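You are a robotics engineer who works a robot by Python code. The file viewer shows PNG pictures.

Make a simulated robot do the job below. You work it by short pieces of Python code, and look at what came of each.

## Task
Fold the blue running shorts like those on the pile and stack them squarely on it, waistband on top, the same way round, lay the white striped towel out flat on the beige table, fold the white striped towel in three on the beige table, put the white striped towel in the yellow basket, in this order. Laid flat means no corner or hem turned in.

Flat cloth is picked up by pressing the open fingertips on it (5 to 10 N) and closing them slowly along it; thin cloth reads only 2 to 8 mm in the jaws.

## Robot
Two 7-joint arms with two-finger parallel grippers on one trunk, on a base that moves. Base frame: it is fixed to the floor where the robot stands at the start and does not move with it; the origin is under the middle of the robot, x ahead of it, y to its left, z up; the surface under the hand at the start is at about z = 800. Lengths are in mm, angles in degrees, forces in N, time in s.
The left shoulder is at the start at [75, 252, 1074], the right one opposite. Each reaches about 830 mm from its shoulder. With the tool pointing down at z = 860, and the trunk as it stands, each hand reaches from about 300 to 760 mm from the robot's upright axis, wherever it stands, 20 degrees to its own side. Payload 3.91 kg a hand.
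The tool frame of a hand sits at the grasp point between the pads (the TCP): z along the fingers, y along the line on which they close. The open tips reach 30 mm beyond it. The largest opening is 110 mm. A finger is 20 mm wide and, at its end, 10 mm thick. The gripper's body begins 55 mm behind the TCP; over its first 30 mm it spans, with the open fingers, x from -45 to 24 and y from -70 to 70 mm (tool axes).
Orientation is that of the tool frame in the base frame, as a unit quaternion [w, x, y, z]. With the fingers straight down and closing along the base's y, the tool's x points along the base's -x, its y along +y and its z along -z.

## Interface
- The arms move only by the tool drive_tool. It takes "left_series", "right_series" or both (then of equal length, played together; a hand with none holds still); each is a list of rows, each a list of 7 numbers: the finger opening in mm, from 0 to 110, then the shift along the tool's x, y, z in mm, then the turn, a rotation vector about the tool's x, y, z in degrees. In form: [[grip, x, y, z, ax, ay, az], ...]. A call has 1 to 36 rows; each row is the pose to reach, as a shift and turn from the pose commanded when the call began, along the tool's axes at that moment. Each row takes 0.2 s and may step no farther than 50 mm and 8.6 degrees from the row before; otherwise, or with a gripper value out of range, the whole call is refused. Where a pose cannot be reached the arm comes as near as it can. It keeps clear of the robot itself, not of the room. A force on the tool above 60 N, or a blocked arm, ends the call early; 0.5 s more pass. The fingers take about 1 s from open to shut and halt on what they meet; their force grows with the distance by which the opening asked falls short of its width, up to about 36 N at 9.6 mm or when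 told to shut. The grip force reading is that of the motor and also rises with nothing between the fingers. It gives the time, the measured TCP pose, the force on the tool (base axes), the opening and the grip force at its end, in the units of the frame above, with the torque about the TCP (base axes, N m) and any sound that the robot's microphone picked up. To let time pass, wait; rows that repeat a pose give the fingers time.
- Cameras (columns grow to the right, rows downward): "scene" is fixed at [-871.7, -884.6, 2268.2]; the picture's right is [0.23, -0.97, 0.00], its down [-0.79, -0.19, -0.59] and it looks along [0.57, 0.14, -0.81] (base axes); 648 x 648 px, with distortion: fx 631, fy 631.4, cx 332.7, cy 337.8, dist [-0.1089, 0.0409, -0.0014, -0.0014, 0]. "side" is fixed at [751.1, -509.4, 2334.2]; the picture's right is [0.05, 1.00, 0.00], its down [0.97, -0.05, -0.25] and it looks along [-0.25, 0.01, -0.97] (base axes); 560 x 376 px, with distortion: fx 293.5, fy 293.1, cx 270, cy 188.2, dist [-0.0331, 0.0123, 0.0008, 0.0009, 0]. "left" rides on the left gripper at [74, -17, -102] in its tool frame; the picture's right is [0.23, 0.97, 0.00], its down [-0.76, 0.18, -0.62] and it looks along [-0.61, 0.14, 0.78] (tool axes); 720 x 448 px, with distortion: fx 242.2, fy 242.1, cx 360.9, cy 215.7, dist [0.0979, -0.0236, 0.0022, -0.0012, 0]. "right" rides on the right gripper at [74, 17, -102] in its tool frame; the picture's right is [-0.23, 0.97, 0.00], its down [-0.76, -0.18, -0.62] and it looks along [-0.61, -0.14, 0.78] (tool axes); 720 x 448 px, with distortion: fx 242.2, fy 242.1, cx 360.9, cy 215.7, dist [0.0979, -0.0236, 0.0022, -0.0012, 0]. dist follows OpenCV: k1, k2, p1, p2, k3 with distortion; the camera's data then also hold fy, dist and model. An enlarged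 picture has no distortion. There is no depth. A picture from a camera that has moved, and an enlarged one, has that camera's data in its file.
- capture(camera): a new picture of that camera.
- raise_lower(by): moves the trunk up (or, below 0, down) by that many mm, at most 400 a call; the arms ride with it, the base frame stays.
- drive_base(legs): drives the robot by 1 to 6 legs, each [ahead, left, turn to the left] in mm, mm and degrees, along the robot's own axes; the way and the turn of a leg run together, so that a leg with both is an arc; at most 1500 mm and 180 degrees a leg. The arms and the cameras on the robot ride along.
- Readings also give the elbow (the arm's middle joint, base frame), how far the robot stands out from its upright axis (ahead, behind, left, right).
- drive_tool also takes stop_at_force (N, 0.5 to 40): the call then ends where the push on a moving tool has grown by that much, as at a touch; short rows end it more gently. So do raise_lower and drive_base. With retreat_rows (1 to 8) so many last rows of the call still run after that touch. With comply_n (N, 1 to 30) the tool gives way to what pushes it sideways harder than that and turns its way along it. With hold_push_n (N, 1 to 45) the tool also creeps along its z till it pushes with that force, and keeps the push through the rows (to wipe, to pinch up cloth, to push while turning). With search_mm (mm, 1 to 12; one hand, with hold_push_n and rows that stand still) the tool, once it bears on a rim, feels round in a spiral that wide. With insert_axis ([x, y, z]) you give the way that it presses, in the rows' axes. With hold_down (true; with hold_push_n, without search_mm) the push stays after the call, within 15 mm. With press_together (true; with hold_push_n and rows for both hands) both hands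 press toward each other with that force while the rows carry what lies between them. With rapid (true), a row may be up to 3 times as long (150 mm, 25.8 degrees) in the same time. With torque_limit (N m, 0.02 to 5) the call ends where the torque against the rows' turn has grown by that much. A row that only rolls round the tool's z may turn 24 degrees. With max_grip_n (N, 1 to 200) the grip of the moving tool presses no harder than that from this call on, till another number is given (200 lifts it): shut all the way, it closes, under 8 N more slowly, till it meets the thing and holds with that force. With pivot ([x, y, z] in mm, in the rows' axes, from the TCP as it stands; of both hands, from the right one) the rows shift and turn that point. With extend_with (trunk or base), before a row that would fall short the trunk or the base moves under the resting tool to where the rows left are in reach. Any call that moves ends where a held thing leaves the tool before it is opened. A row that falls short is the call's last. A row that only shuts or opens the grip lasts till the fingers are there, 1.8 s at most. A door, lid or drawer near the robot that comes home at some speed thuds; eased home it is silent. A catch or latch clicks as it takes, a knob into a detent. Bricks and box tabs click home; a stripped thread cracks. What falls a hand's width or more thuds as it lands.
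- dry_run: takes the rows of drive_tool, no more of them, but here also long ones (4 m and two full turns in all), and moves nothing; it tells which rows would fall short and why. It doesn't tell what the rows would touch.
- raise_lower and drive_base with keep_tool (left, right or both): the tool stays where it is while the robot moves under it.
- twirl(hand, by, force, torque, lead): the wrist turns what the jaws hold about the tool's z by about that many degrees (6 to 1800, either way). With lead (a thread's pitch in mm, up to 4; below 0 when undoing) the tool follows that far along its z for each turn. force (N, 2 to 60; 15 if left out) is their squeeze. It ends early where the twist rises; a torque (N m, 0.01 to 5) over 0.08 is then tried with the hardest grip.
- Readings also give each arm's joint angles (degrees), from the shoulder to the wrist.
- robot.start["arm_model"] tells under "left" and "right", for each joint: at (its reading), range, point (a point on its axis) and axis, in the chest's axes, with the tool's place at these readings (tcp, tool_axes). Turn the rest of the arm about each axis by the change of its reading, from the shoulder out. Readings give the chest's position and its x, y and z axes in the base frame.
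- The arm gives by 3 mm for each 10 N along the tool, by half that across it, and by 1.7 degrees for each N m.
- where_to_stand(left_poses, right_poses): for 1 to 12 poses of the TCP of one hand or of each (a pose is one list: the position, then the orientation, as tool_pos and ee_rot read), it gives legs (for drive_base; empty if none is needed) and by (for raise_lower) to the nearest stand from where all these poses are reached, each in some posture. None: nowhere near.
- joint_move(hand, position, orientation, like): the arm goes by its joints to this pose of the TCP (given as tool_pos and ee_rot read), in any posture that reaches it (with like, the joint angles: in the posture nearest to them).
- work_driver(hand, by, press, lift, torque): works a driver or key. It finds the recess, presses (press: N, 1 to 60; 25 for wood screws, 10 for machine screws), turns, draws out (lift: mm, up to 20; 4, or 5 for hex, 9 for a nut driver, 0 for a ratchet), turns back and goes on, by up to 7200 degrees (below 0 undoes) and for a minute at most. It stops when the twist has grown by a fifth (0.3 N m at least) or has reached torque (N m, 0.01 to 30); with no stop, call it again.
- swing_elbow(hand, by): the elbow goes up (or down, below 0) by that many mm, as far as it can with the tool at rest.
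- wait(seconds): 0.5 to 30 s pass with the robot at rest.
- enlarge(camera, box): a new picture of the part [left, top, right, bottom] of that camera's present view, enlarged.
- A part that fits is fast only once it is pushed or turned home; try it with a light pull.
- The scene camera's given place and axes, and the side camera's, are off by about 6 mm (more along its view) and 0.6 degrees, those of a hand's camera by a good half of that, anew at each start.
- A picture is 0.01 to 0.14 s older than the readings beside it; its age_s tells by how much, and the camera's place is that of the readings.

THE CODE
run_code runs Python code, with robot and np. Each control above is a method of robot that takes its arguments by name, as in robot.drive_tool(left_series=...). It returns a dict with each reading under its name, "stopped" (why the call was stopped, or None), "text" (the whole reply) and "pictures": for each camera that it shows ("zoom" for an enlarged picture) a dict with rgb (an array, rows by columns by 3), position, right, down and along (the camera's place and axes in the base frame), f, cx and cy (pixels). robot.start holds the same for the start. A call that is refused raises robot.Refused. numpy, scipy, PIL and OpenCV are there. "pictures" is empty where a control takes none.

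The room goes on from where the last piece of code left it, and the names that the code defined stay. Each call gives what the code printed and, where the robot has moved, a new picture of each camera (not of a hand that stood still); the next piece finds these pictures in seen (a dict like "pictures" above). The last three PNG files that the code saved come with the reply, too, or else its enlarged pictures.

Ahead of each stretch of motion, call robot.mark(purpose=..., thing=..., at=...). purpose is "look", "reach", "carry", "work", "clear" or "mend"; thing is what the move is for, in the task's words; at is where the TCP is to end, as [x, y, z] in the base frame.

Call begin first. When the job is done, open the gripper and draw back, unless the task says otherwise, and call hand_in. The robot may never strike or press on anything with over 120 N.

Request:
begin()

```text
The code runs in /workdir/runs/start0.
t: 0.0
left_tool_pos: [497.6, -3.7, 1052.7]
left_ee_rot: [-0.001, 0.001, 1.0, -0.003]
left_force: [0.0, 0.0, 0.0]
left_moment: [0.0, 0.0, 0.0]
left_opening: 109.9
left_gripper_force: 0.0
left_joint angles: [142.4, 10.1, -88.8, 82.4, -69.9, 97.0, -106.3]
left_elbow: [386.0, 280.8, 1193.0]
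right_tool_pos: [435.5, -336.3, 1126.9]
right_ee_rot: [0.002, -0.002, 1.0, 0.001]
right_force: [0.0, 0.0, 0.0]
right_moment: [0.0, 0.0, 0.0]
right_opening: 109.9
right_gripper_force: 0.1
right_joint angles: [14.2, 131.5, 36.0, 104.0, 131.1, -91.1, 33.8]
right_elbow: [167.9, -489.0, 1290.1]
trunk travel left (down, up): [-338.0, 176.0]
robot x, y, heading: [1.1, -1.5, 0.0]
stands out: [540.0, 310.0, 340.0, 570.0]
chest position: [58.0, -0.1, 1084.8]
chest axes: [[0.8526, 0.0, -0.5225], [0.0, 1.0, 0.0], [0.5225, 0.0, 0.8526]]
at 0 s; pictures: scene, right, left, side
```

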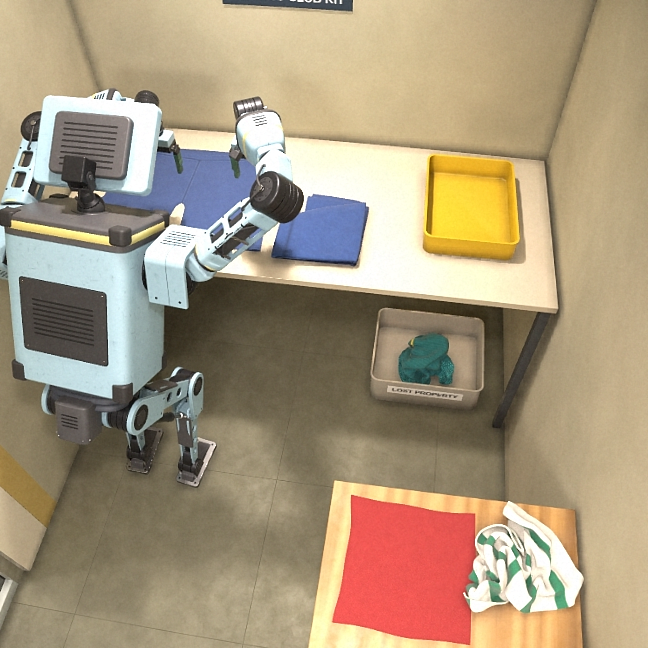

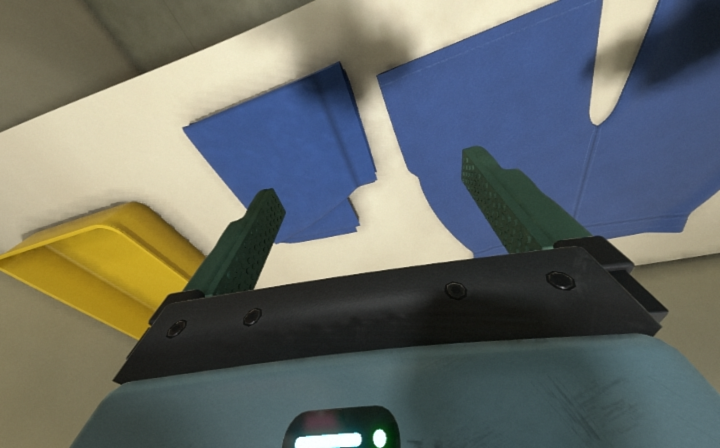

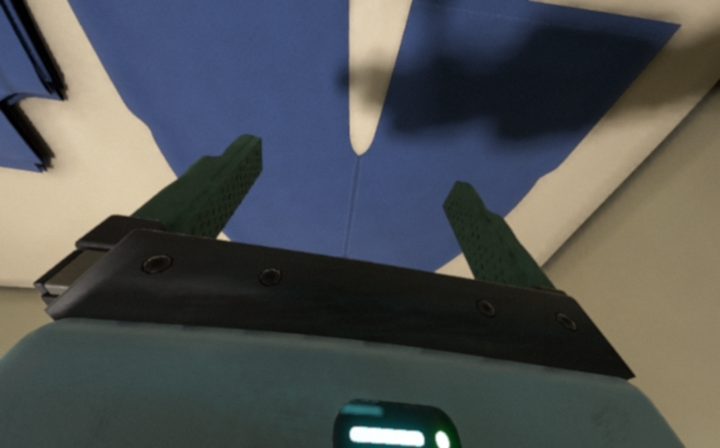

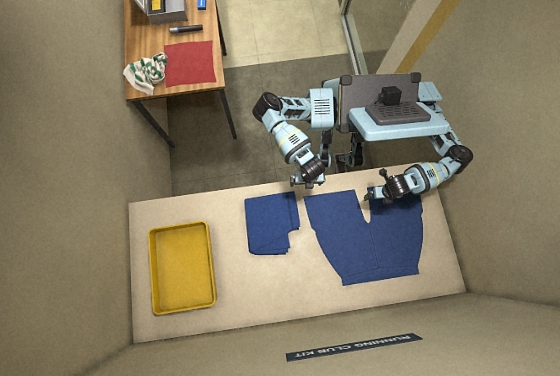

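```python
import numpy as np, cv2
from PIL import Image
print(robot.start.keys())
for k,v in robot.start['pictures'].items():
    print(k,{a:(b if a!='rgb' else b.shape) for a,b in v.items()})
print(robot.start['arm_model'])
z1=robot.enlarge(camera='side',box=[230,170,440,300])
z2=robot.enlarge(camera='side',box=[235,180,315,270])
z3=robot.enlarge(camera='scene',box=[250,170,390,290])
print(z1.keys(), z1['text'])
print({a:(b if a!='rgb' else b.shape) for a,b in z1['pictures']['zoom'].items()})
```

```text
dict_keys(['stopped', 'text', 't', 'left_tool_pos', 'left_ee_rot', 'left_force', 'left_moment', 'left_opening', 'left_gripper_force', 'left_joint angles', 'left_elbow', 'right_tool_pos', 'right_ee_rot', 'right_force', 'right_moment', 'right_opening', 'right_gripper_force', 'right_joint angles', 'right_elbow', 'trunk travel left (down, up)', 'robot x, y, heading', 'stands out', 'chest position', 'chest axes', 'pictures', 'arm_model'])
scene {'position': array([-871.7, -884.6, 2268.2]), 'right': array([ 0.234 , -0.9722,  0.    ]), 'down': array([-0.7874, -0.1895, -0.5866]), 'along': array([ 0.5703,  0.1373, -0.8099]), 'f': 631.0, 'cx': 332.7, 'cy': 337.8, 'fy': 631.4, 'dist': array([-0.1089,  0.0409, -0.0014, -0.0014,  0.    ]), 'model': 'radial', 'age_s': 0.027, 'rgb': (648, 648, 3)}
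right {'position': array([ 361.9, -319.5, 1228.7]), 'right': array([0.2234, 0.9747, 0.0013]), 'down': array([ 0.7607, -0.1752,  0.6251]), 'along': array([ 0.6095, -0.1387, -0.7806]), 'f': 242.2, 'cx': 360.9, 'cy': 215.7, 'fy': 242.1, 'dist': array([ 0.0979, -0.0236,  0.0022, -0.0012,  0.    ]), 'model': 'radial', 'age_s': 0.014, 'rgb': (448, 720, 3)}
left {'position': array([ 423.9,  -19.8, 1155.3]), 'right': array([-0.226 ,  0.9741, -0.0073]), 'down': array([0.7635, 0.1817, 0.6197]), 'along': array([ 0.6051,  0.1345, -0.7848]), 'f': 242.2, 'cx': 360.9, 'cy': 215.7, 'fy': 242.1, 'dist': array([ 0.0979, -0.0236,  0.0022, -0.0012,  0.    ]), 'model': 'radial', 'age_s': 0.021, 'rgb': (448, 720, 3)}
side {'position': array([ 751.1, -509.4, 2334.2]), 'right': array([0.0549, 0.9985, 0.    ]), 'down': array([ 0.9673, -0.0531, -0.2481]), 'along': array([-0.2477,  0.0136, -0.9687]), 'f': 293.5, 'cx': 270.0, 'cy': 188.2, 'fy': 293.1, 'dist': array([-0.0331,  0.0123,  0.0008,  0.0009,  0.    ]), 'model': 'radial', 'age_s': 0.021, 'rgb': (376, 560, 3)}
{'left': {'at': [142.37, 10.13, -88.8, 82.36, -69.92, 96.98, -106.33], 'range': [[-66.0, 170.0], [-23.0, 147.0], [-147.0, 147.0], [2.0, 144.0], [-164.0, 164.0], [-115.0, 115.0], [-172.0, 172.0]], 'point': [[20.0, 182.0, 0.0], [20.0, 252.0, 0.0], [80.0, 269.6, 77.8], [222.8, 281.0, 264.0], [257.0, 196.6, 311.6], [292.5, -2.3, 364.7], [321.1, -2.7, 317.8]], 'axis': [[0.0, -1.0, 0.0], [-0.7919, 0.0, 0.6106], [-0.6011, -0.1759, -0.7796], [0.794, -0.0206, -0.6076], [-0.17, 0.9521, -0.2544], [0.8208, 0.2796, 0.4981], [-0.5207, 0.0075, 0.8537]], 'slides': [False, False, False, False, False, False, False], 'tcp': [391.4, -3.7, 202.5], 'tool_axes': [[-0.8537, 0.0016, -0.5207], [0.0053, 1.0, -0.0056], [0.5207, -0.0075, -0.8537]]}, 'right': {'at':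 [14.2, 131.51, 36.03, 103.99, 131.09, -91.05, 33.82], 'range': [[-66.0, 170.0], [-23.0, 147.0], [-147.0, 147.0], [2.0, 144.0], [-164.0, 164.0], [-115.0, 115.0], [-172.0, 172.0]], 'point': [[20.0, -182.0, 0.0], [20.0, -252.0, 0.0], [3.8, -326.8, 64.2], [-13.8, -489.5, 232.6], [54.7, -453.5, 300.2], [199.9, -336.7, 394.5], [228.8, -336.6, 347.7]], 'axis': [[0.0, -1.0, 0.0], [-0.9695, 0.0, -0.2452], [-0.1625, -0.7488, 0.6425], [-0.7188, 0.536, 0.4428], [0.6952, 0.5593, 0.4515], [0.4767, -0.8289, 0.2928], [0.5251, 0.0014, -0.851]], 'slides': [False, False, False, False, False, False, False], 'tcp': [299.7, -336.4, 232.8], 'tool_axes': [[-0.851, -0.0034, -0.5251], [-0.0036, 1.0, -0.0006], [0.5251, 0.0014, -0.851]]}}
dict_keys(['stopped', 'text', '2.64 times; it has an f, cx and cy of its own', 'pictures']) 2.64 times; it has an f, cx and cy of its own
{'position': array([ 751.1, -509.4, 2334.2]), 'right': array([0.0549, 0.9985, 0.    ]), 'down': array([ 0.9673, -0.0531, -0.2481]), 'along': array([-0.2477,  0.0136, -0.9687]), 'f': 774.7, 'cx': 106.2, 'cy': 62.7, 'age_s': 0.021, 'rgb': (375, 560, 3)}
at 0 s; pictures: 002_zoom.png, 003_zoom.png, 004_zoom.png
```

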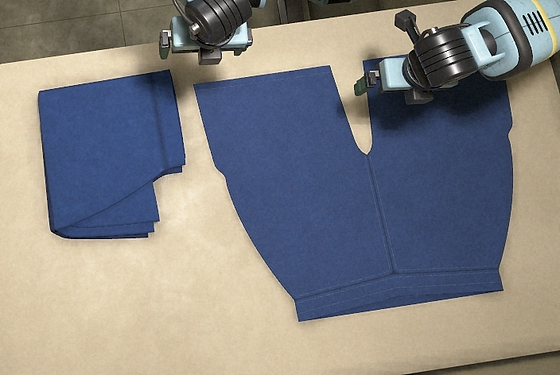

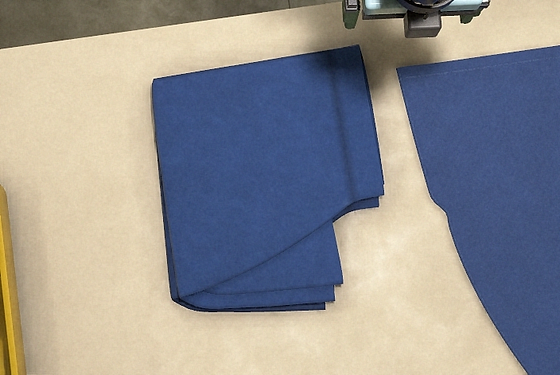

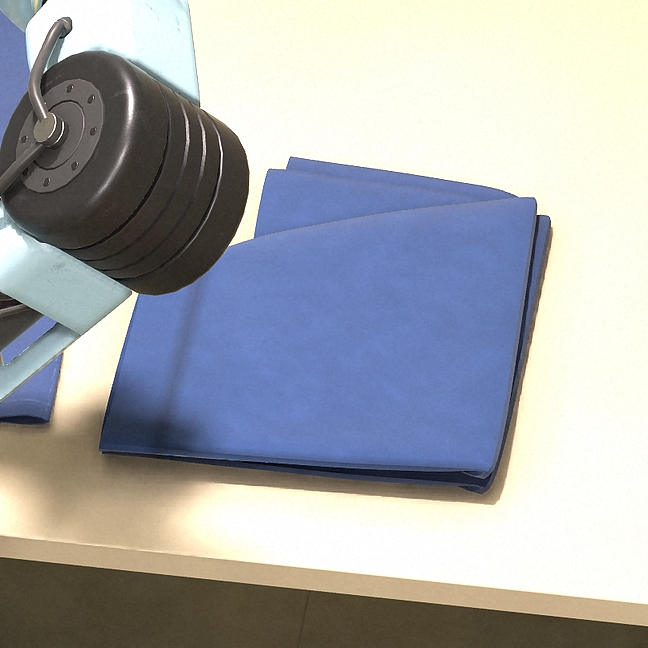

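```python
def K_of(p): return np.array([[p['f'],0,p['cx']],[0,p.get('fy',p['f']),p['cy']],[0,0,1.]])
def R_of(p): return np.array([p['right'],p['down'],p['along']])
def D_of(p): return np.array(p.get('dist',np.zeros(5)),float)
def ray(p,uv):
    uv=np.array(uv,float).reshape(-1,1,2)
    n=cv2.undistortPointsIter(uv,K_of(p),D_of(p),None,None,(3,100,1e-9)).reshape(-1,2)
    return np.c_[n,np.ones(len(n))]@R_of(p)
def onz(p,uv,z=800):
    d=ray(p,uv); o=np.array(p['position'])
    t=(z-o[2])/d[:,2]
    return o+d*t[:,None]
def proj(p,P):
    P=np.array(P,float).reshape(-1,3)
    c=(P-p['position'])@R_of(p).T
    x=c[:,0]/c[:,2]; y=c[:,1]/c[:,2]
    k1,k2,p1,p2,k3=D_of(p); r2=x*x+y*y
    rad=1+k1*r2+k2*r2*r2+k3*r2**3
    xd=x*rad+2*p1*x*y+p2*(r2+2*x*x); yd=y*rad+p1*(r2+2*y*y)+2*p2*x*y
    uv=np.c_[p['f']*xd+p['cx'],p.get('fy',p['f'])*yd+p['cy']]
    uv[(c[:,2]<=1)|(r2>3.6)]=-1e4
    return uv
def ortho(p,xr,yr,z=800,s=1.0,grid=50,name=None,marks=None):
    # image: up=+x, left=+y ; s px per mm
    xs=np.arange(xr[1],xr[0],-1/s); ys=np.arange(yr[1],yr[0],-1/s)
    Y,X=np.meshgrid(ys,xs)
    uv=proj(p,np.c_[X.ravel(),Y.ravel(),np.full(X.size,z)]).astype(np.float32)
    im=cv2.remap(np.ascontiguousarray(p['rgb']),uv[:,0].reshape(X.shape),uv[:,1].reshape(X.shape),cv2.INTER_CUBIC)
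    raw=im.copy()
    if grid:
        ov=im.copy()
        for x in range(int(np.ceil(xr[0]/grid)*grid),int(xr[1])+1,grid):
            r=int(round((xr[1]-x)*s)); cv2.line(ov,(0,r),(im.shape[1],r),(255,255,255),1)
        for y in range(int(np.ceil(yr[0]/grid)*grid),int(yr[1])+1,grid):
            c=int(round((yr[1]-y)*s)); cv2.line(ov,(c,0),(c,im.shape[0]),(255,255,255),1)
        im=cv2.addWeighted(ov,0.25,im,0.75,0)
        for x in range(int(np.ceil(xr[0]/grid)*grid),int(xr[1])+1,grid):
            r=int(round((xr[1]-x)*s)); cv2.putText(im,str(x),(2,r-2),0,0.38,(255,0,0),1)
        for y in range(int(np.ceil(yr[0]/grid)*grid),int(yr[1])+1,grid):
            c=int(round((yr[1]-y)*s)); cv2.putText(im,str(y),(c+1,12),0,0.38,(255,0,0),1)
    if marks is not None:
        for m in marks:
            cv2.circle(im,(int(round((yr[1]-m[1])*s)),int(round((xr[1]-m[0])*s))),3,(255,0,255),-1)
    if name: Image.fromarray(im).save(name)
    return raw
S0=robot.start['pictures']
ortho(z1['pictures']['zoom'],(250,950),(-700,400),name='a.png')
ortho(S0['right'],(250,950),(-700,400),name='b.png')
ortho(S0['left'],(250,950),(-700,400),name='c.png')
```

```text
at 0 s; pictures: a.png, b.png, c.png
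```

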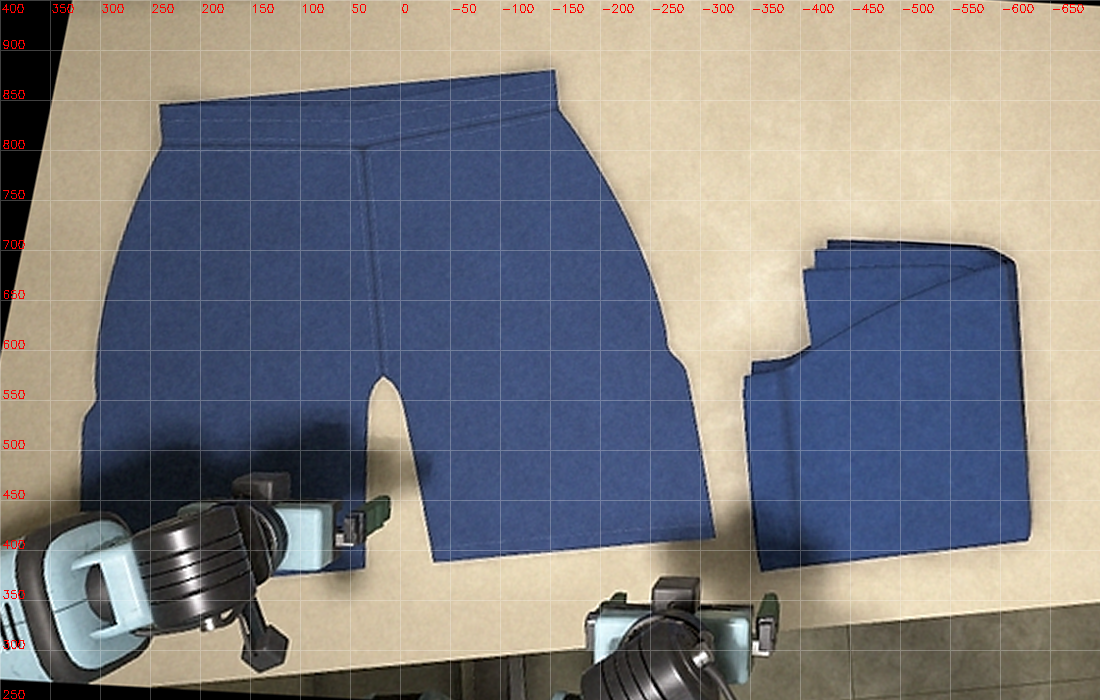

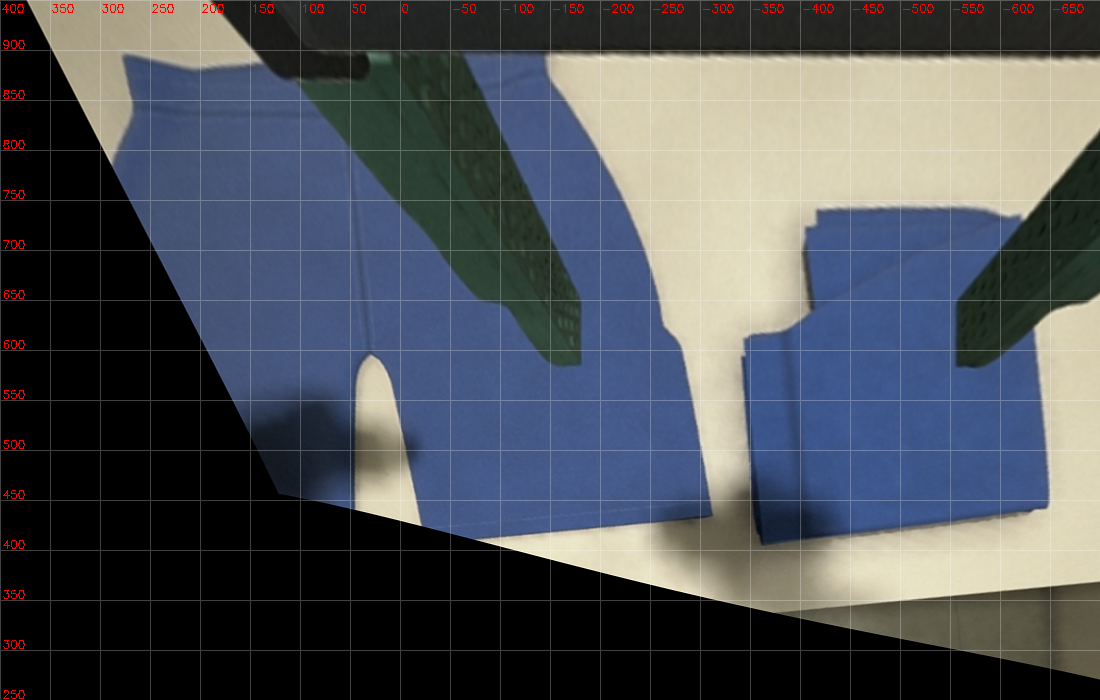

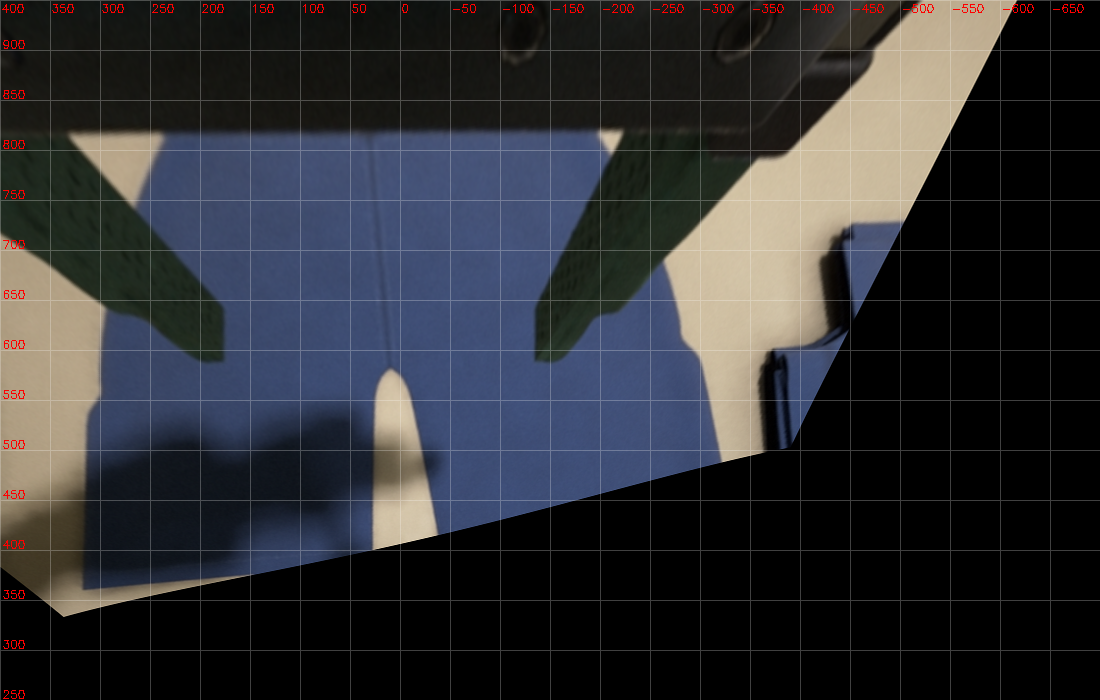

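```python
za=robot.enlarge(camera='left',box=[0,0,130,190])
zb=robot.enlarge(camera='right',box=[170,50,400,260])
zc=robot.enlarge(camera='side',box=[238,185,310,262])
```

```text
at 0 s; pictures: 005_zoom.png, 006_zoom.png, 007_zoom.png
```

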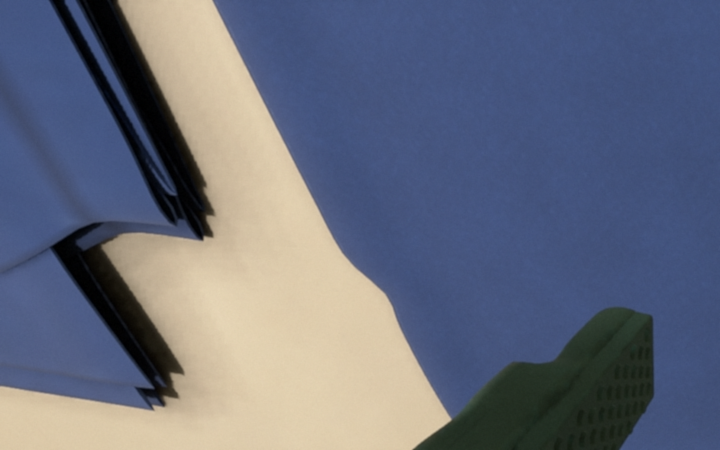

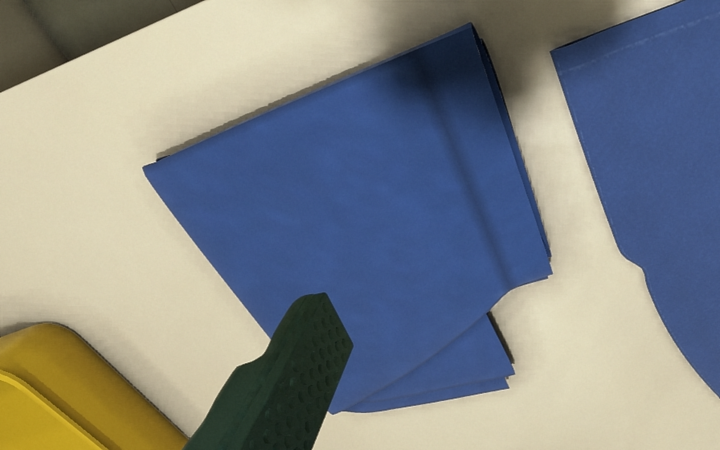

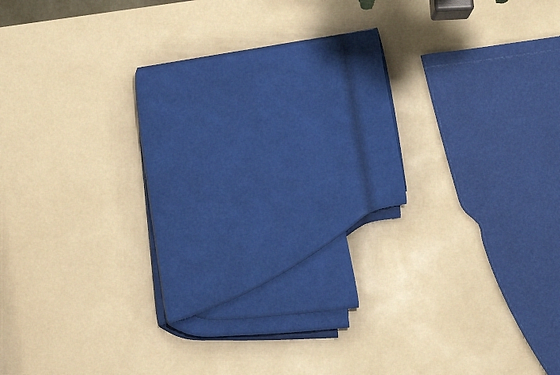

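```python
zd=robot.enlarge(camera='scene',box=[440,480,600,640])
ze=robot.enlarge(camera='side',box=[110,30,230,110])
ortho(S0['side'],(-1500,1200),(-1600,900),s=0.4,grid=200,name='a.png')
Image.fromarray(zd['pictures']['zoom']['rgb']).save('b.png')
Image.fromarray(ze['pictures']['zoom']['rgb']).save('c.png')
```

```text
at 0 s; pictures: a.png, b.png, c.png
```

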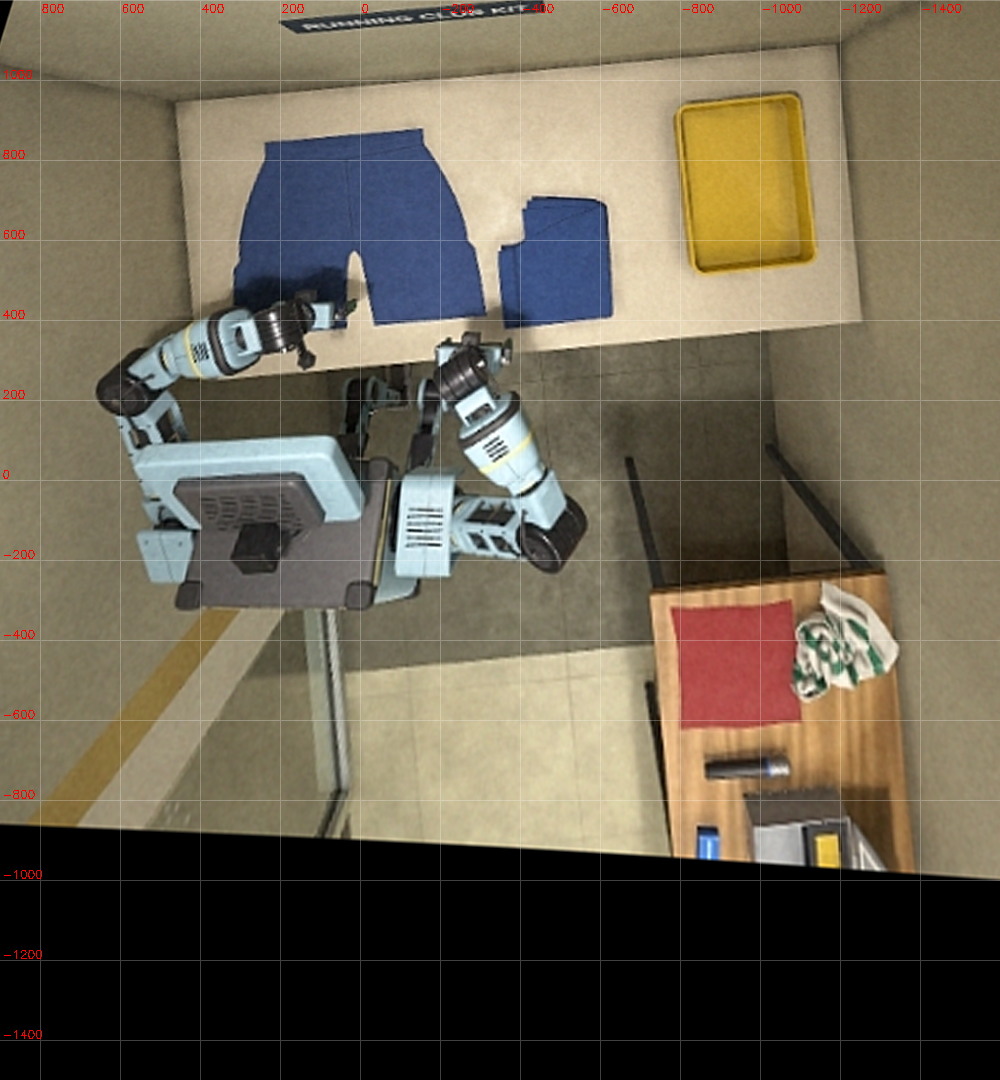

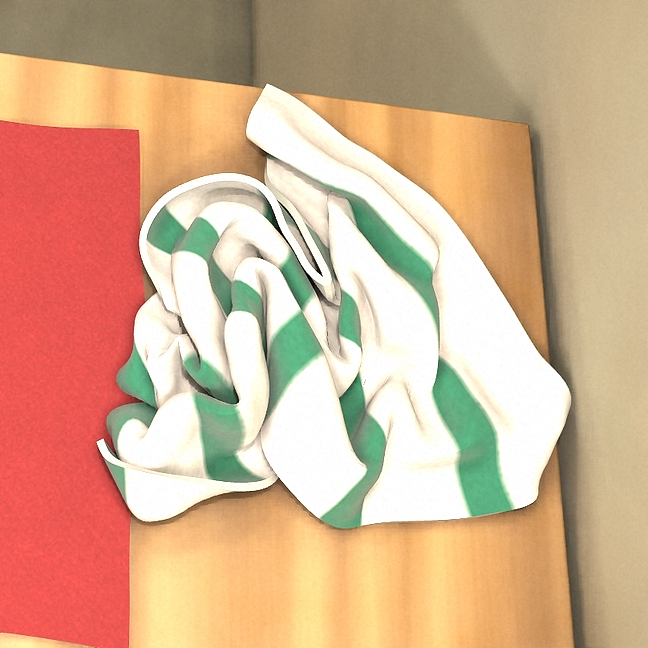

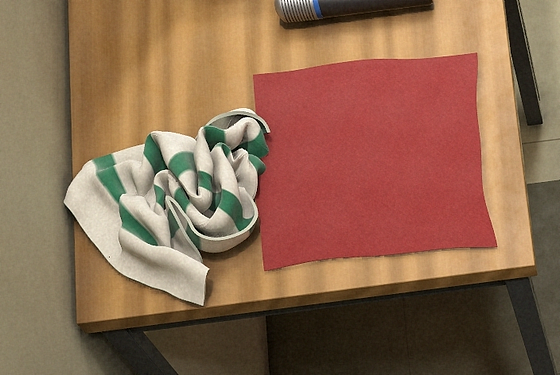

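```python
zs1=robot.enlarge(camera='scene',box=[150,120,580,340])['pictures']['zoom']
ortho(zs1,(250,1150),(-1300,100),s=0.8,name='a.png')
zs2=robot.enlarge(camera='side',box=[115,170,325,355])['pictures']['zoom']
ortho(zs2,(250,1150),(-1300,100),s=0.8,name='b.png')
ortho(S0['scene'],(-800,1200),(-1500,700),s=0.45,grid=100,name='c.png')
```

```text
at 0 s; pictures: a.png, b.png, c.png
```

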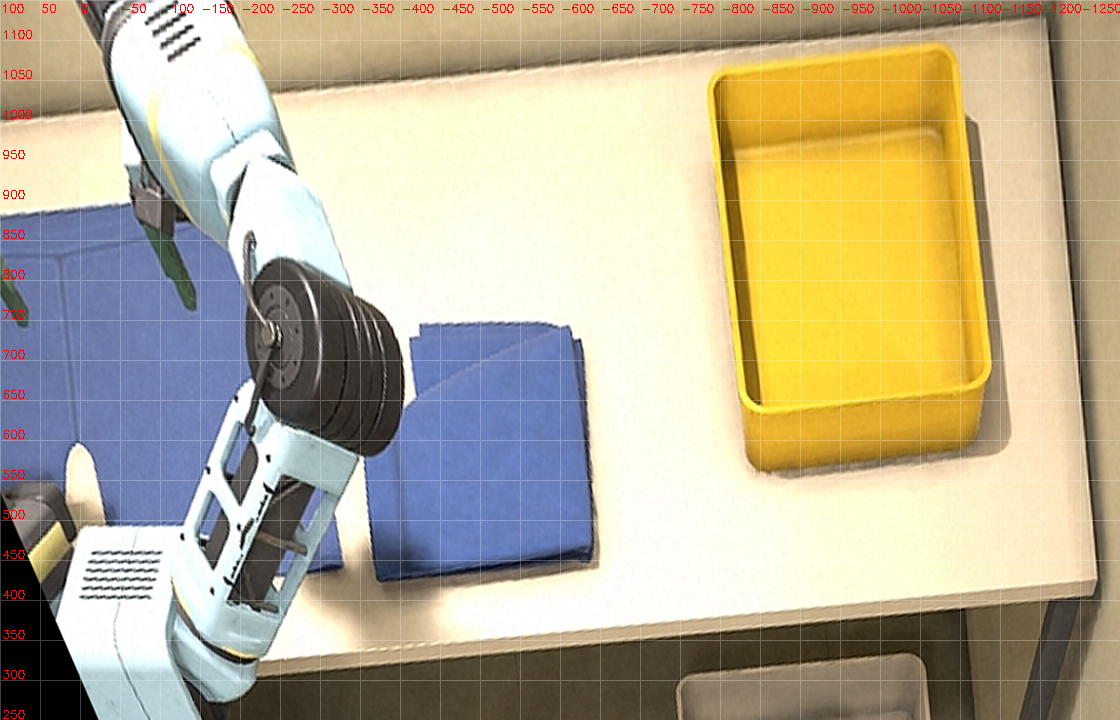

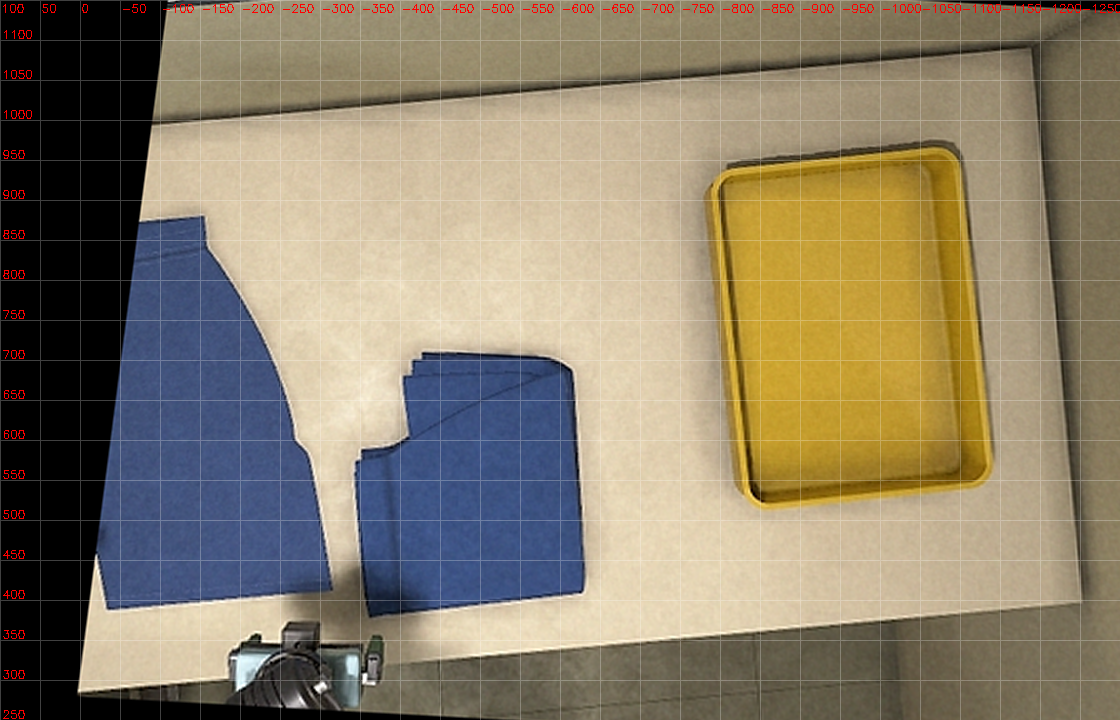

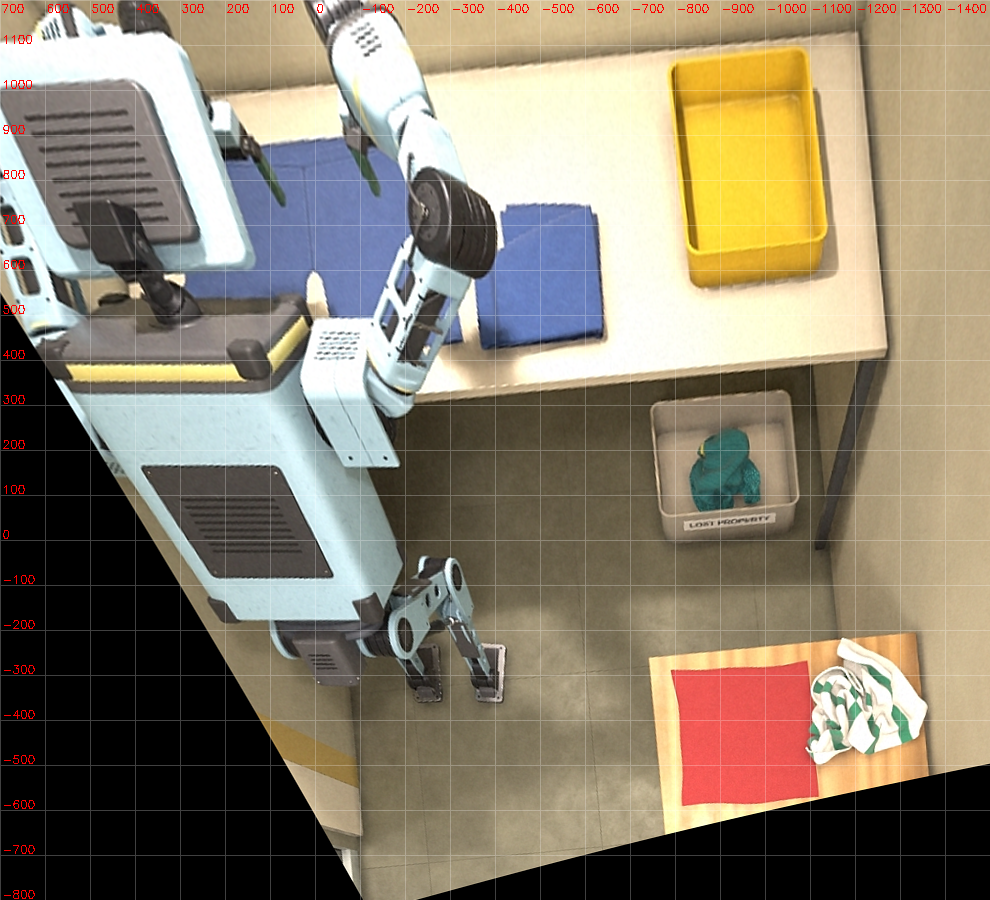

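```python
from scipy.optimize import least_squares
from scipy.spatial.transform import Rotation as Rot
# observations: point at z=800 in nominal camera
o8=lambda c,r:(1150-r/0.8,100-c/0.8)
o45=lambda c,r:(1200-r/0.45,700-c/0.45)
o4=lambda c,r:(1200-r/0.4,900-c/0.4)
obs={
 'crotch':('cl',{'side':(574,17),'right':(596,29),'left':(581,9),'scene':o8(79,443)}),
 'rhem':('cl',{'side':(412,-315),'right':(434,-312),'scene':o8(342,567)}),
 'rnotch':('cl',{'side':(602,-267),'right':(625,-263),'left':(613,-282)}),
 'lnotch':('cl',{'side':(550,303),'left':(558,299)}),
 'lwaist':('cl',{'side':(845,240),'right':(895,277)}),
 'seam':('cl',{'side':(802,37),'scene':o8(61,258)}),
 'pwn':('pt',{'side':(379,-361),'right':(405,-363),'scene':o8(376,576)}),
 'pwf':('pt',{'side':(573,-344),'right':(612,-344),'left':(602,-388)}),
 'pfn':('pt',{'side':(410,-629),'right':(442,-649),'scene':o8(588,551)}),
 'tfr':('t',{'side':o8(1081,602),'scene':o8(1097,578)}),
 'tbr':('t',{'side':o8(1031,47),'scene':o8(1047,15)}),
 'w1':('w',{'side':o4(650,590),'scene':o45(650,657)}),
 'w2':('w',{'side':o4(884,571),'scene':o45(918,632)}),
 'r1':('w2',{'side':o4(671,607),'scene':o45(671,669)}),
 'r2':('w2',{'side':o4(791,600),'scene':o45(808,661)}),
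 'r3':('w2',{'side':o4(680,728),'scene':o45(682,803)}),
 'r4':('w2',{'side':o4(801,721),'scene':o45(819,796)}),
}
cams=['side','scene','left','right']
def pert(p,d):
    q=dict(p); Rm=Rot.from_rotvec(np.radians(d[3:6])).as_matrix()
    q['position']=np.array(p['position'])+d[:3]
    for k in ('right','down','along'): q[k]=Rm@np.array(p[k])
    return q
names=list(obs); lv=['cl','pt','t','w','w2']
def res(x):
    r=[]
    C={c:pert(S0[c],x[6*i:6*i+6]) for i,c in enumerate(cams)}
    for i,c in enumerate(cams):
        sp,sa=(4,0.35) if i<2 else (3,0.25)
        r+=list(x[6*i:6*i+3]/sp)+list(x[6*i+3:6*i+6]/sa)
    Z=dict(zip(lv,x[24:29]))
    r+=[(Z['cl']-Z['t']-5)/2,(Z['w2']-Z['w']-3)/2,(Z['t']-800)/8]
    for j,n in enumerate(names):
        P=np.r_[x[29+2*j:31+2*j],Z[obs[n][0]]]
        for c,xy in obs[n][1].items():
            uv=proj(S0[c],[xy[0],xy[1],800])
            Q=onz(C[c],uv,P[2])[0]
            r+=list((Q-P)[:2]/(2 if n[0] not in 'wr' or n in('rhem','rnotch') else 3))
    return np.array(r)
x0=np.r_[np.zeros(24),805,830,800,800,803,np.concatenate([obs[n][1]['side'] for n in names])]
sol=least_squares(res,x0,loss='soft_l1')
np.set_printoptions(precision=1,suppress=True,linewidth=160)
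for i,c in enumerate(cams): print(c,sol.x[6*i:6*i+3],np.round(sol.x[6*i+3:6*i+6],2).tolist())
print(dict(zip(lv,sol.x[24:29].round(1))))
for j,n in enumerate(names): print(n,sol.x[29+2*j:31+2*j])
print(res(sol.x)[27:])
CAL={c:sol.x[6*i:6*i+6] for i,c in enumerate(cams)}
```

```text
side [0.1 1.1 2. ] [-0.12, -0.3, 0.24]
scene [ 0.7  0.7 -0.9] [0.45, 0.23, 0.09]
left [ 0.9  0.7 -0. ] [0.27, -0.04, -0.1]
right [-1.4 -2.1 -1.2] [-0.57, 0.93, -0.02]
{'cl': np.float64(811.2), 'pt': np.float64(832.4), 't': np.float64(806.2), 'w': np.float64(804.6), 'w2': np.float64(811.5)}
crotch [578.5   9.3]
rhem [ 423.1 -318.8]
rnotch [ 607.7 -271.3]
lnotch [556.1 293.1]
lwaist [852.1 233.8]
seam [807.5  31.4]
pwn [ 393.9 -367.2]
pwf [ 584.  -349.8]
pfn [ 425.4 -629.5]
tfr [  409.5 -1252.9]
tbr [ 1102.3 -1189.3]
w1 [-264.7 -731.2]
w2 [ -213.4 -1318.2]
r1 [-298.  -780.3]
r2 [ -280.5 -1079.5]
r3 [-594.5 -804.2]
r4 [ -577.9 -1104.7]
[ 1.3  0.5 -0.5 -1.1 -0.6  0.5  0.2 -0.1 -0.7 -0.6  0.3  0.2  0.4  0.3  1.2 -0.1 -0.6 -0.1 -0.2  0.2  0.1  0.3 -0.1 -0.3 -1.4 -0.3  1.4  0.3 -0.   0.1  0.
 -0.1  0.1 -0.3 -0.   0.8 -0.1 -0.4 -0.1 -0.2 -0.7  0.9  0.8 -0.5 -0.  -0.3  1.4 -0.6 -1.4  1.2  0.   0.  -0.  -0.  -0.2  0.1  0.2 -0.1  1.1  0.2 -1.1 -0.2
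  0.3  1.6 -0.3 -1.6 -0.2 -0.5  0.2  0.5 -0.   0.2  0.  -0.2 -0.8 -0.2  0.8  0.2 -0.4  0.   0.4 -0. ]
at 0 s; pictures: none, as the robot has not moved
```

```python
TH=np.radians(5.25)
U=np.array([np.cos(TH),np.sin(TH),0]); V=np.array([-np.sin(TH),np.cos(TH),0]); Zv=np.array([0,0,1.])
def W(u,v,z): return U*u+V*v+Zv*z
def T(P):
    P=np.array(P,float); return np.stack([P@U,P@V,P@Zv],-1)
def q2R(q): return Rot.from_quat([q[1],q[2],q[3],q[0]])
def R2q(R):
    q=R.as_quat(); return [float(q[3]),float(q[0]),float(q[1]),float(q[2])]
RDOWN=Rot.from_matrix(np.diag([-1.,1,-1]))
def ori(yaw=0,fwd=0,left=0):
    # yaw about z (table frame); then lean: tool z tips toward +u by fwd and toward +v by left (table axes)
    lean=Rot.from_rotvec(np.radians(left)*U-np.radians(fwd)*V)
    return lean*Rot.from_euler('z',yaw+np.degrees(TH),degrees=True)*RDOWN
def cal(p,c):
    return pert(p,CAL[c]) if c in('side','scene') else p
def orthoT(p,ur,vr,z=810,s=1.0,grid=50,name=None,marks=None):
    q=dict(p)
    for k in('position','right','down','along'): q[k]=T(p[k])
    return ortho(q,ur,vr,z,s,grid,name,marks)
def onzT(p,uv,z): return T(onz(p,uv,z))
ST=robot.start
zside=cal(z1['pictures']['zoom'],'side')
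orthoT(zside,(280,950),(-720,380),z=811,name='a.png')
orthoT(zside,(280,750),(-720,-330),z=832,s=2,name='b.png')
def pose(p,R): return [float(a) for a in p]+R2q(R)
for fw in (0,20,35):
    L=[pose(W(850,135,838),ori(0,fw)),pose(W(850,-44,1010),ori(0,fw,20)),pose(W(850,-225,850),ori(0,fw,40))]
    Rr=[pose(W(410,250,838),ori()),pose(W(410,-44,1100),ori(0,0,20)),pose(W(410,-345,850),ori(0,0,40))]
    print(fw,'L far',robot.where_to_stand(left_poses=L,right_poses=Rr)['text'])
    print(fw,'R far',robot.where_to_stand(left_poses=Rr,right_poses=L)['text'])
```

```text
0 L far legs: None
by: None
0 R far legs: None
by: None
20 L far legs: None
by: None
20 R far legs: None
by: None
35 L far legs: None
by: None
35 R far legs: None
by: None
at 0 s; pictures: scene, side, a.png, b.png
```

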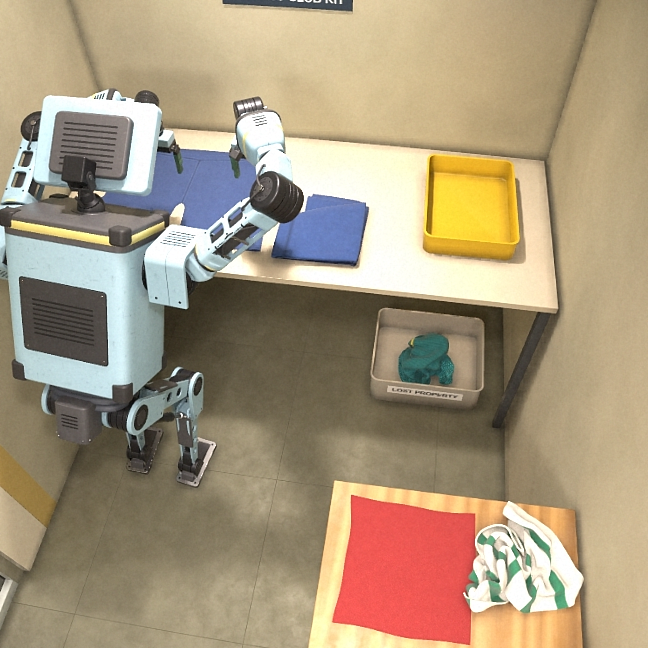

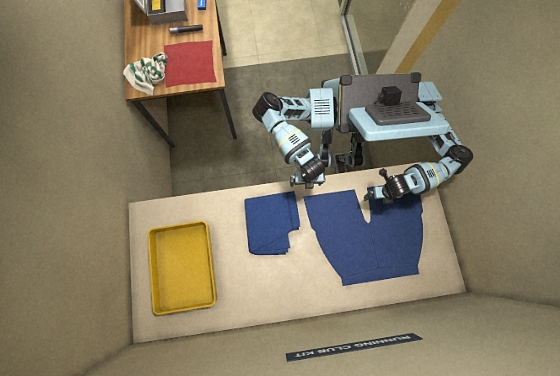

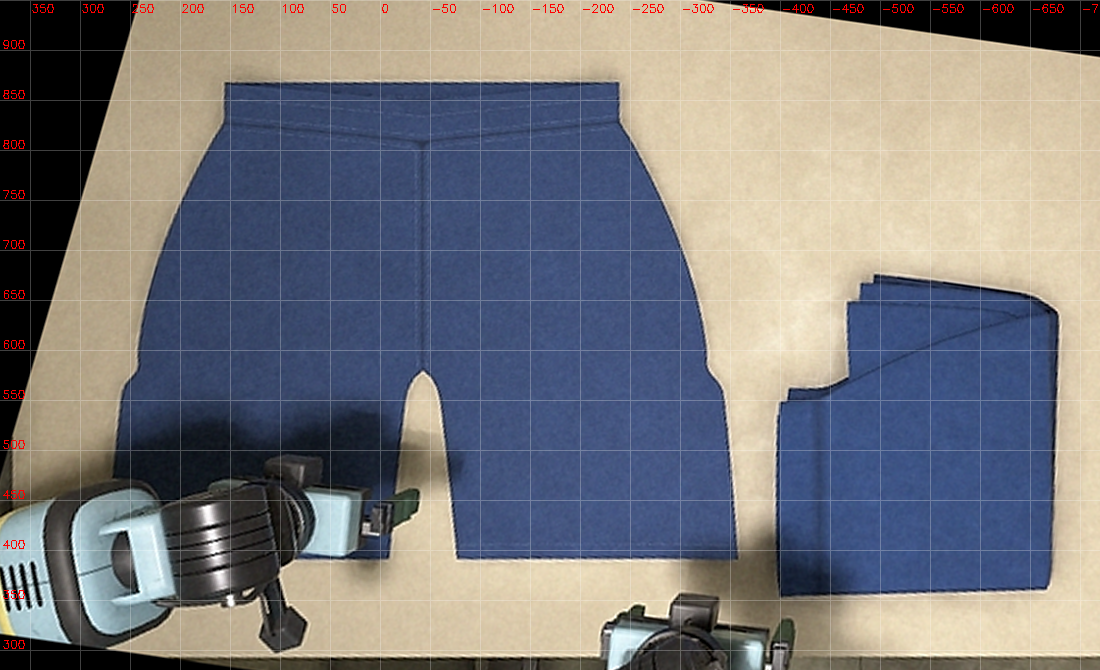

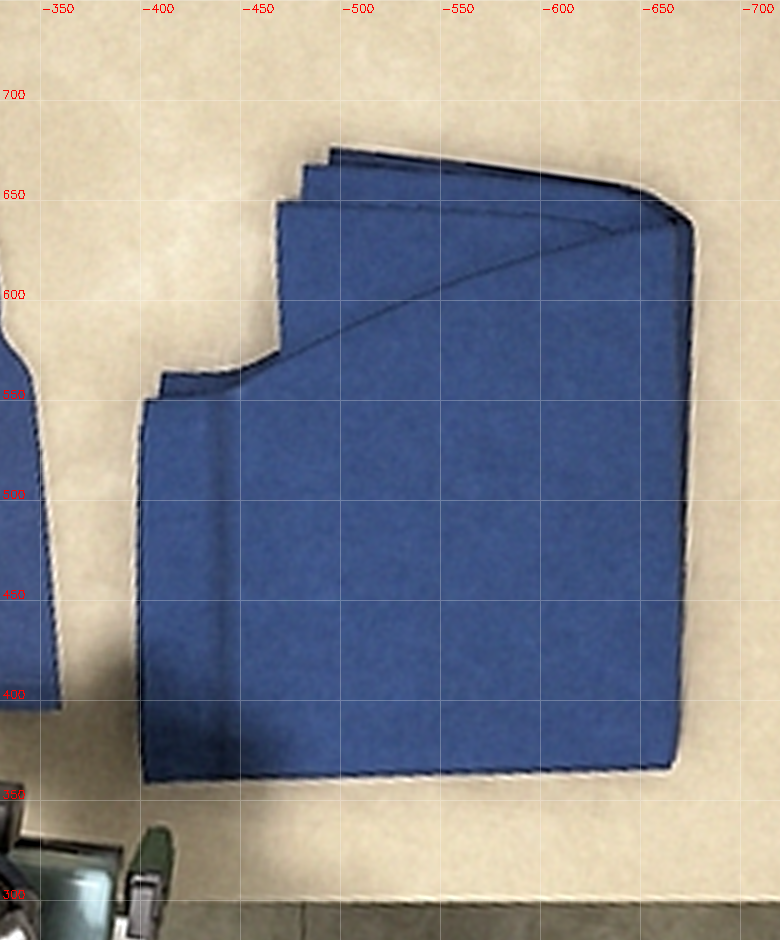

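```python
def wts(L=None,Rr=None):
    kw={}
    if L: kw['left_poses']=L
    if Rr: kw['right_poses']=Rr
    r=robot.where_to_stand(**kw); return r['text'].replace('\n',' ')
for fw in (0,20,35):
    print(fw,'L start',wts([pose(W(850,135,838),ori(0,fw))]))
    print(fw,'L end',wts([pose(W(850,-225,850),ori(0,fw,0))]))
    print(fw,'L both',wts([pose(W(850,135,838),ori(0,fw)),pose(W(850,-225,850),ori(0,fw,0))]))
    print(fw,'R both',wts(None,[pose(W(850,135,838),ori(0,fw)),pose(W(850,-225,850),ori(0,fw,0))]))
print('R hem start',wts(None,[pose(W(410,250,838),ori())]))
print('R hem both',wts(None,[pose(W(410,250,838),ori()),pose(W(410,-345,850),ori())]))
print('L hem both',wts([pose(W(410,250,838),ori()),pose(W(410,-345,850),ori())]))
```

```text
0 L start legs: [[300.0, 0.0, 0.0]] by: 100.0
0 L end legs: [[225.0, -300.0, 0.0], [0.0, 0.0, -15.0]] by: 0.0
0 L both legs: [[300.0, -225.0, 0.0], [0.0, 0.0, -15.0]] by: 100.0
0 R both legs: [[150.0, 75.0, 0.0], [0.0, 0.0, 60.0]] by: 100.0
20 L start legs: [[225.0, 0.0, 0.0]] by: 0.0
20 L end legs: [[225.0, -300.0, 0.0]] by: 0.0
20 L both legs: [[150.0, -150.0, 0.0], [0.0, 0.0, -30.0]] by: 0.0
20 R both legs: [[150.0, 75.0, 0.0], [0.0, 0.0, 30.0]] by: 0.0
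35 L start legs: [[150.0, 0.0, 0.0]] by: 0.0
35 L end legs: [[225.0, -225.0, 0.0]] by: 0.0
35 L both legs: [[225.0, -225.0, 0.0]] by: 0.0
35 R both legs: [[150.0, 75.0, 0.0], [0.0, 0.0, 30.0]] by: 0.0
R hem start legs: [[0.0, 75.0, 0.0], [0.0, 0.0, 15.0]] by: 0.0
R hem both legs: [[0.0, 75.0, 0.0], [0.0, 0.0, 15.0]] by: 0.0
L hem both legs: [[75.0, -150.0, 0.0]] by: 0.0
at 0 s; pictures: scene, side
```

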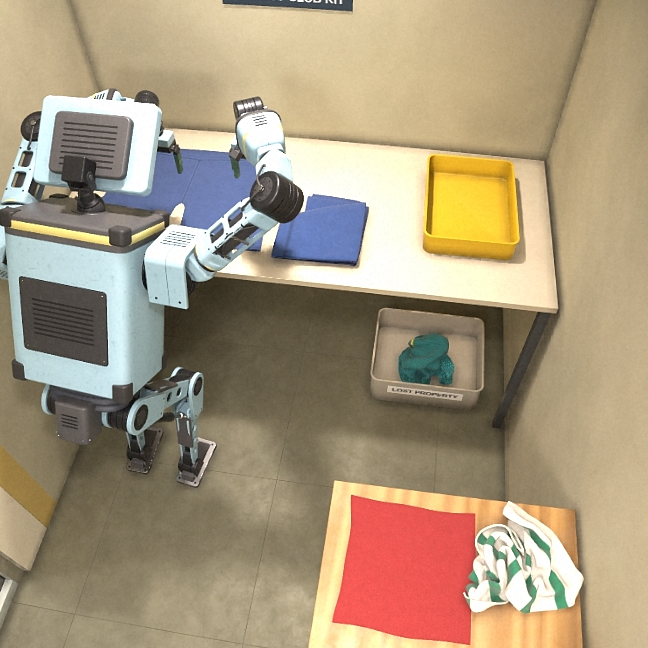

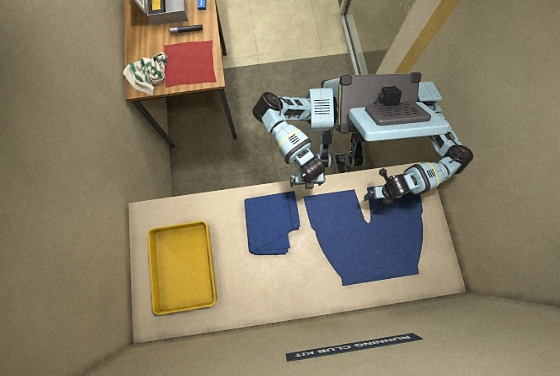

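```python
zr=robot.enlarge(camera='scene',box=[0,170,330,500])['pictures']['zoom']
zr2=robot.enlarge(camera='side',box=[290,60,480,200])['pictures']['zoom']
def sideview(p,y,xr,zr_,s=0.7,name=None):
    q=dict(p); M=np.array([[0,0,1],[-1,0,0],[0,-1,0.]])  # new x=z, new y=-x, new z=-y
    for k in('position','right','down','along'): q[k]=M@np.array(p[k])
    return ortho(q,zr_,(-xr[1],-xr[0]),z=-y,s=s,grid=100,name=name)
sideview(cal(zr,'scene'),-165,(-500,500),(0,1400),name='a.png')
Image.fromarray(zr['rgb']).save('b.png'); Image.fromarray(zr2['rgb']).save('c.png')
```

```text
at 0 s; pictures: a.png, b.png, c.png
```

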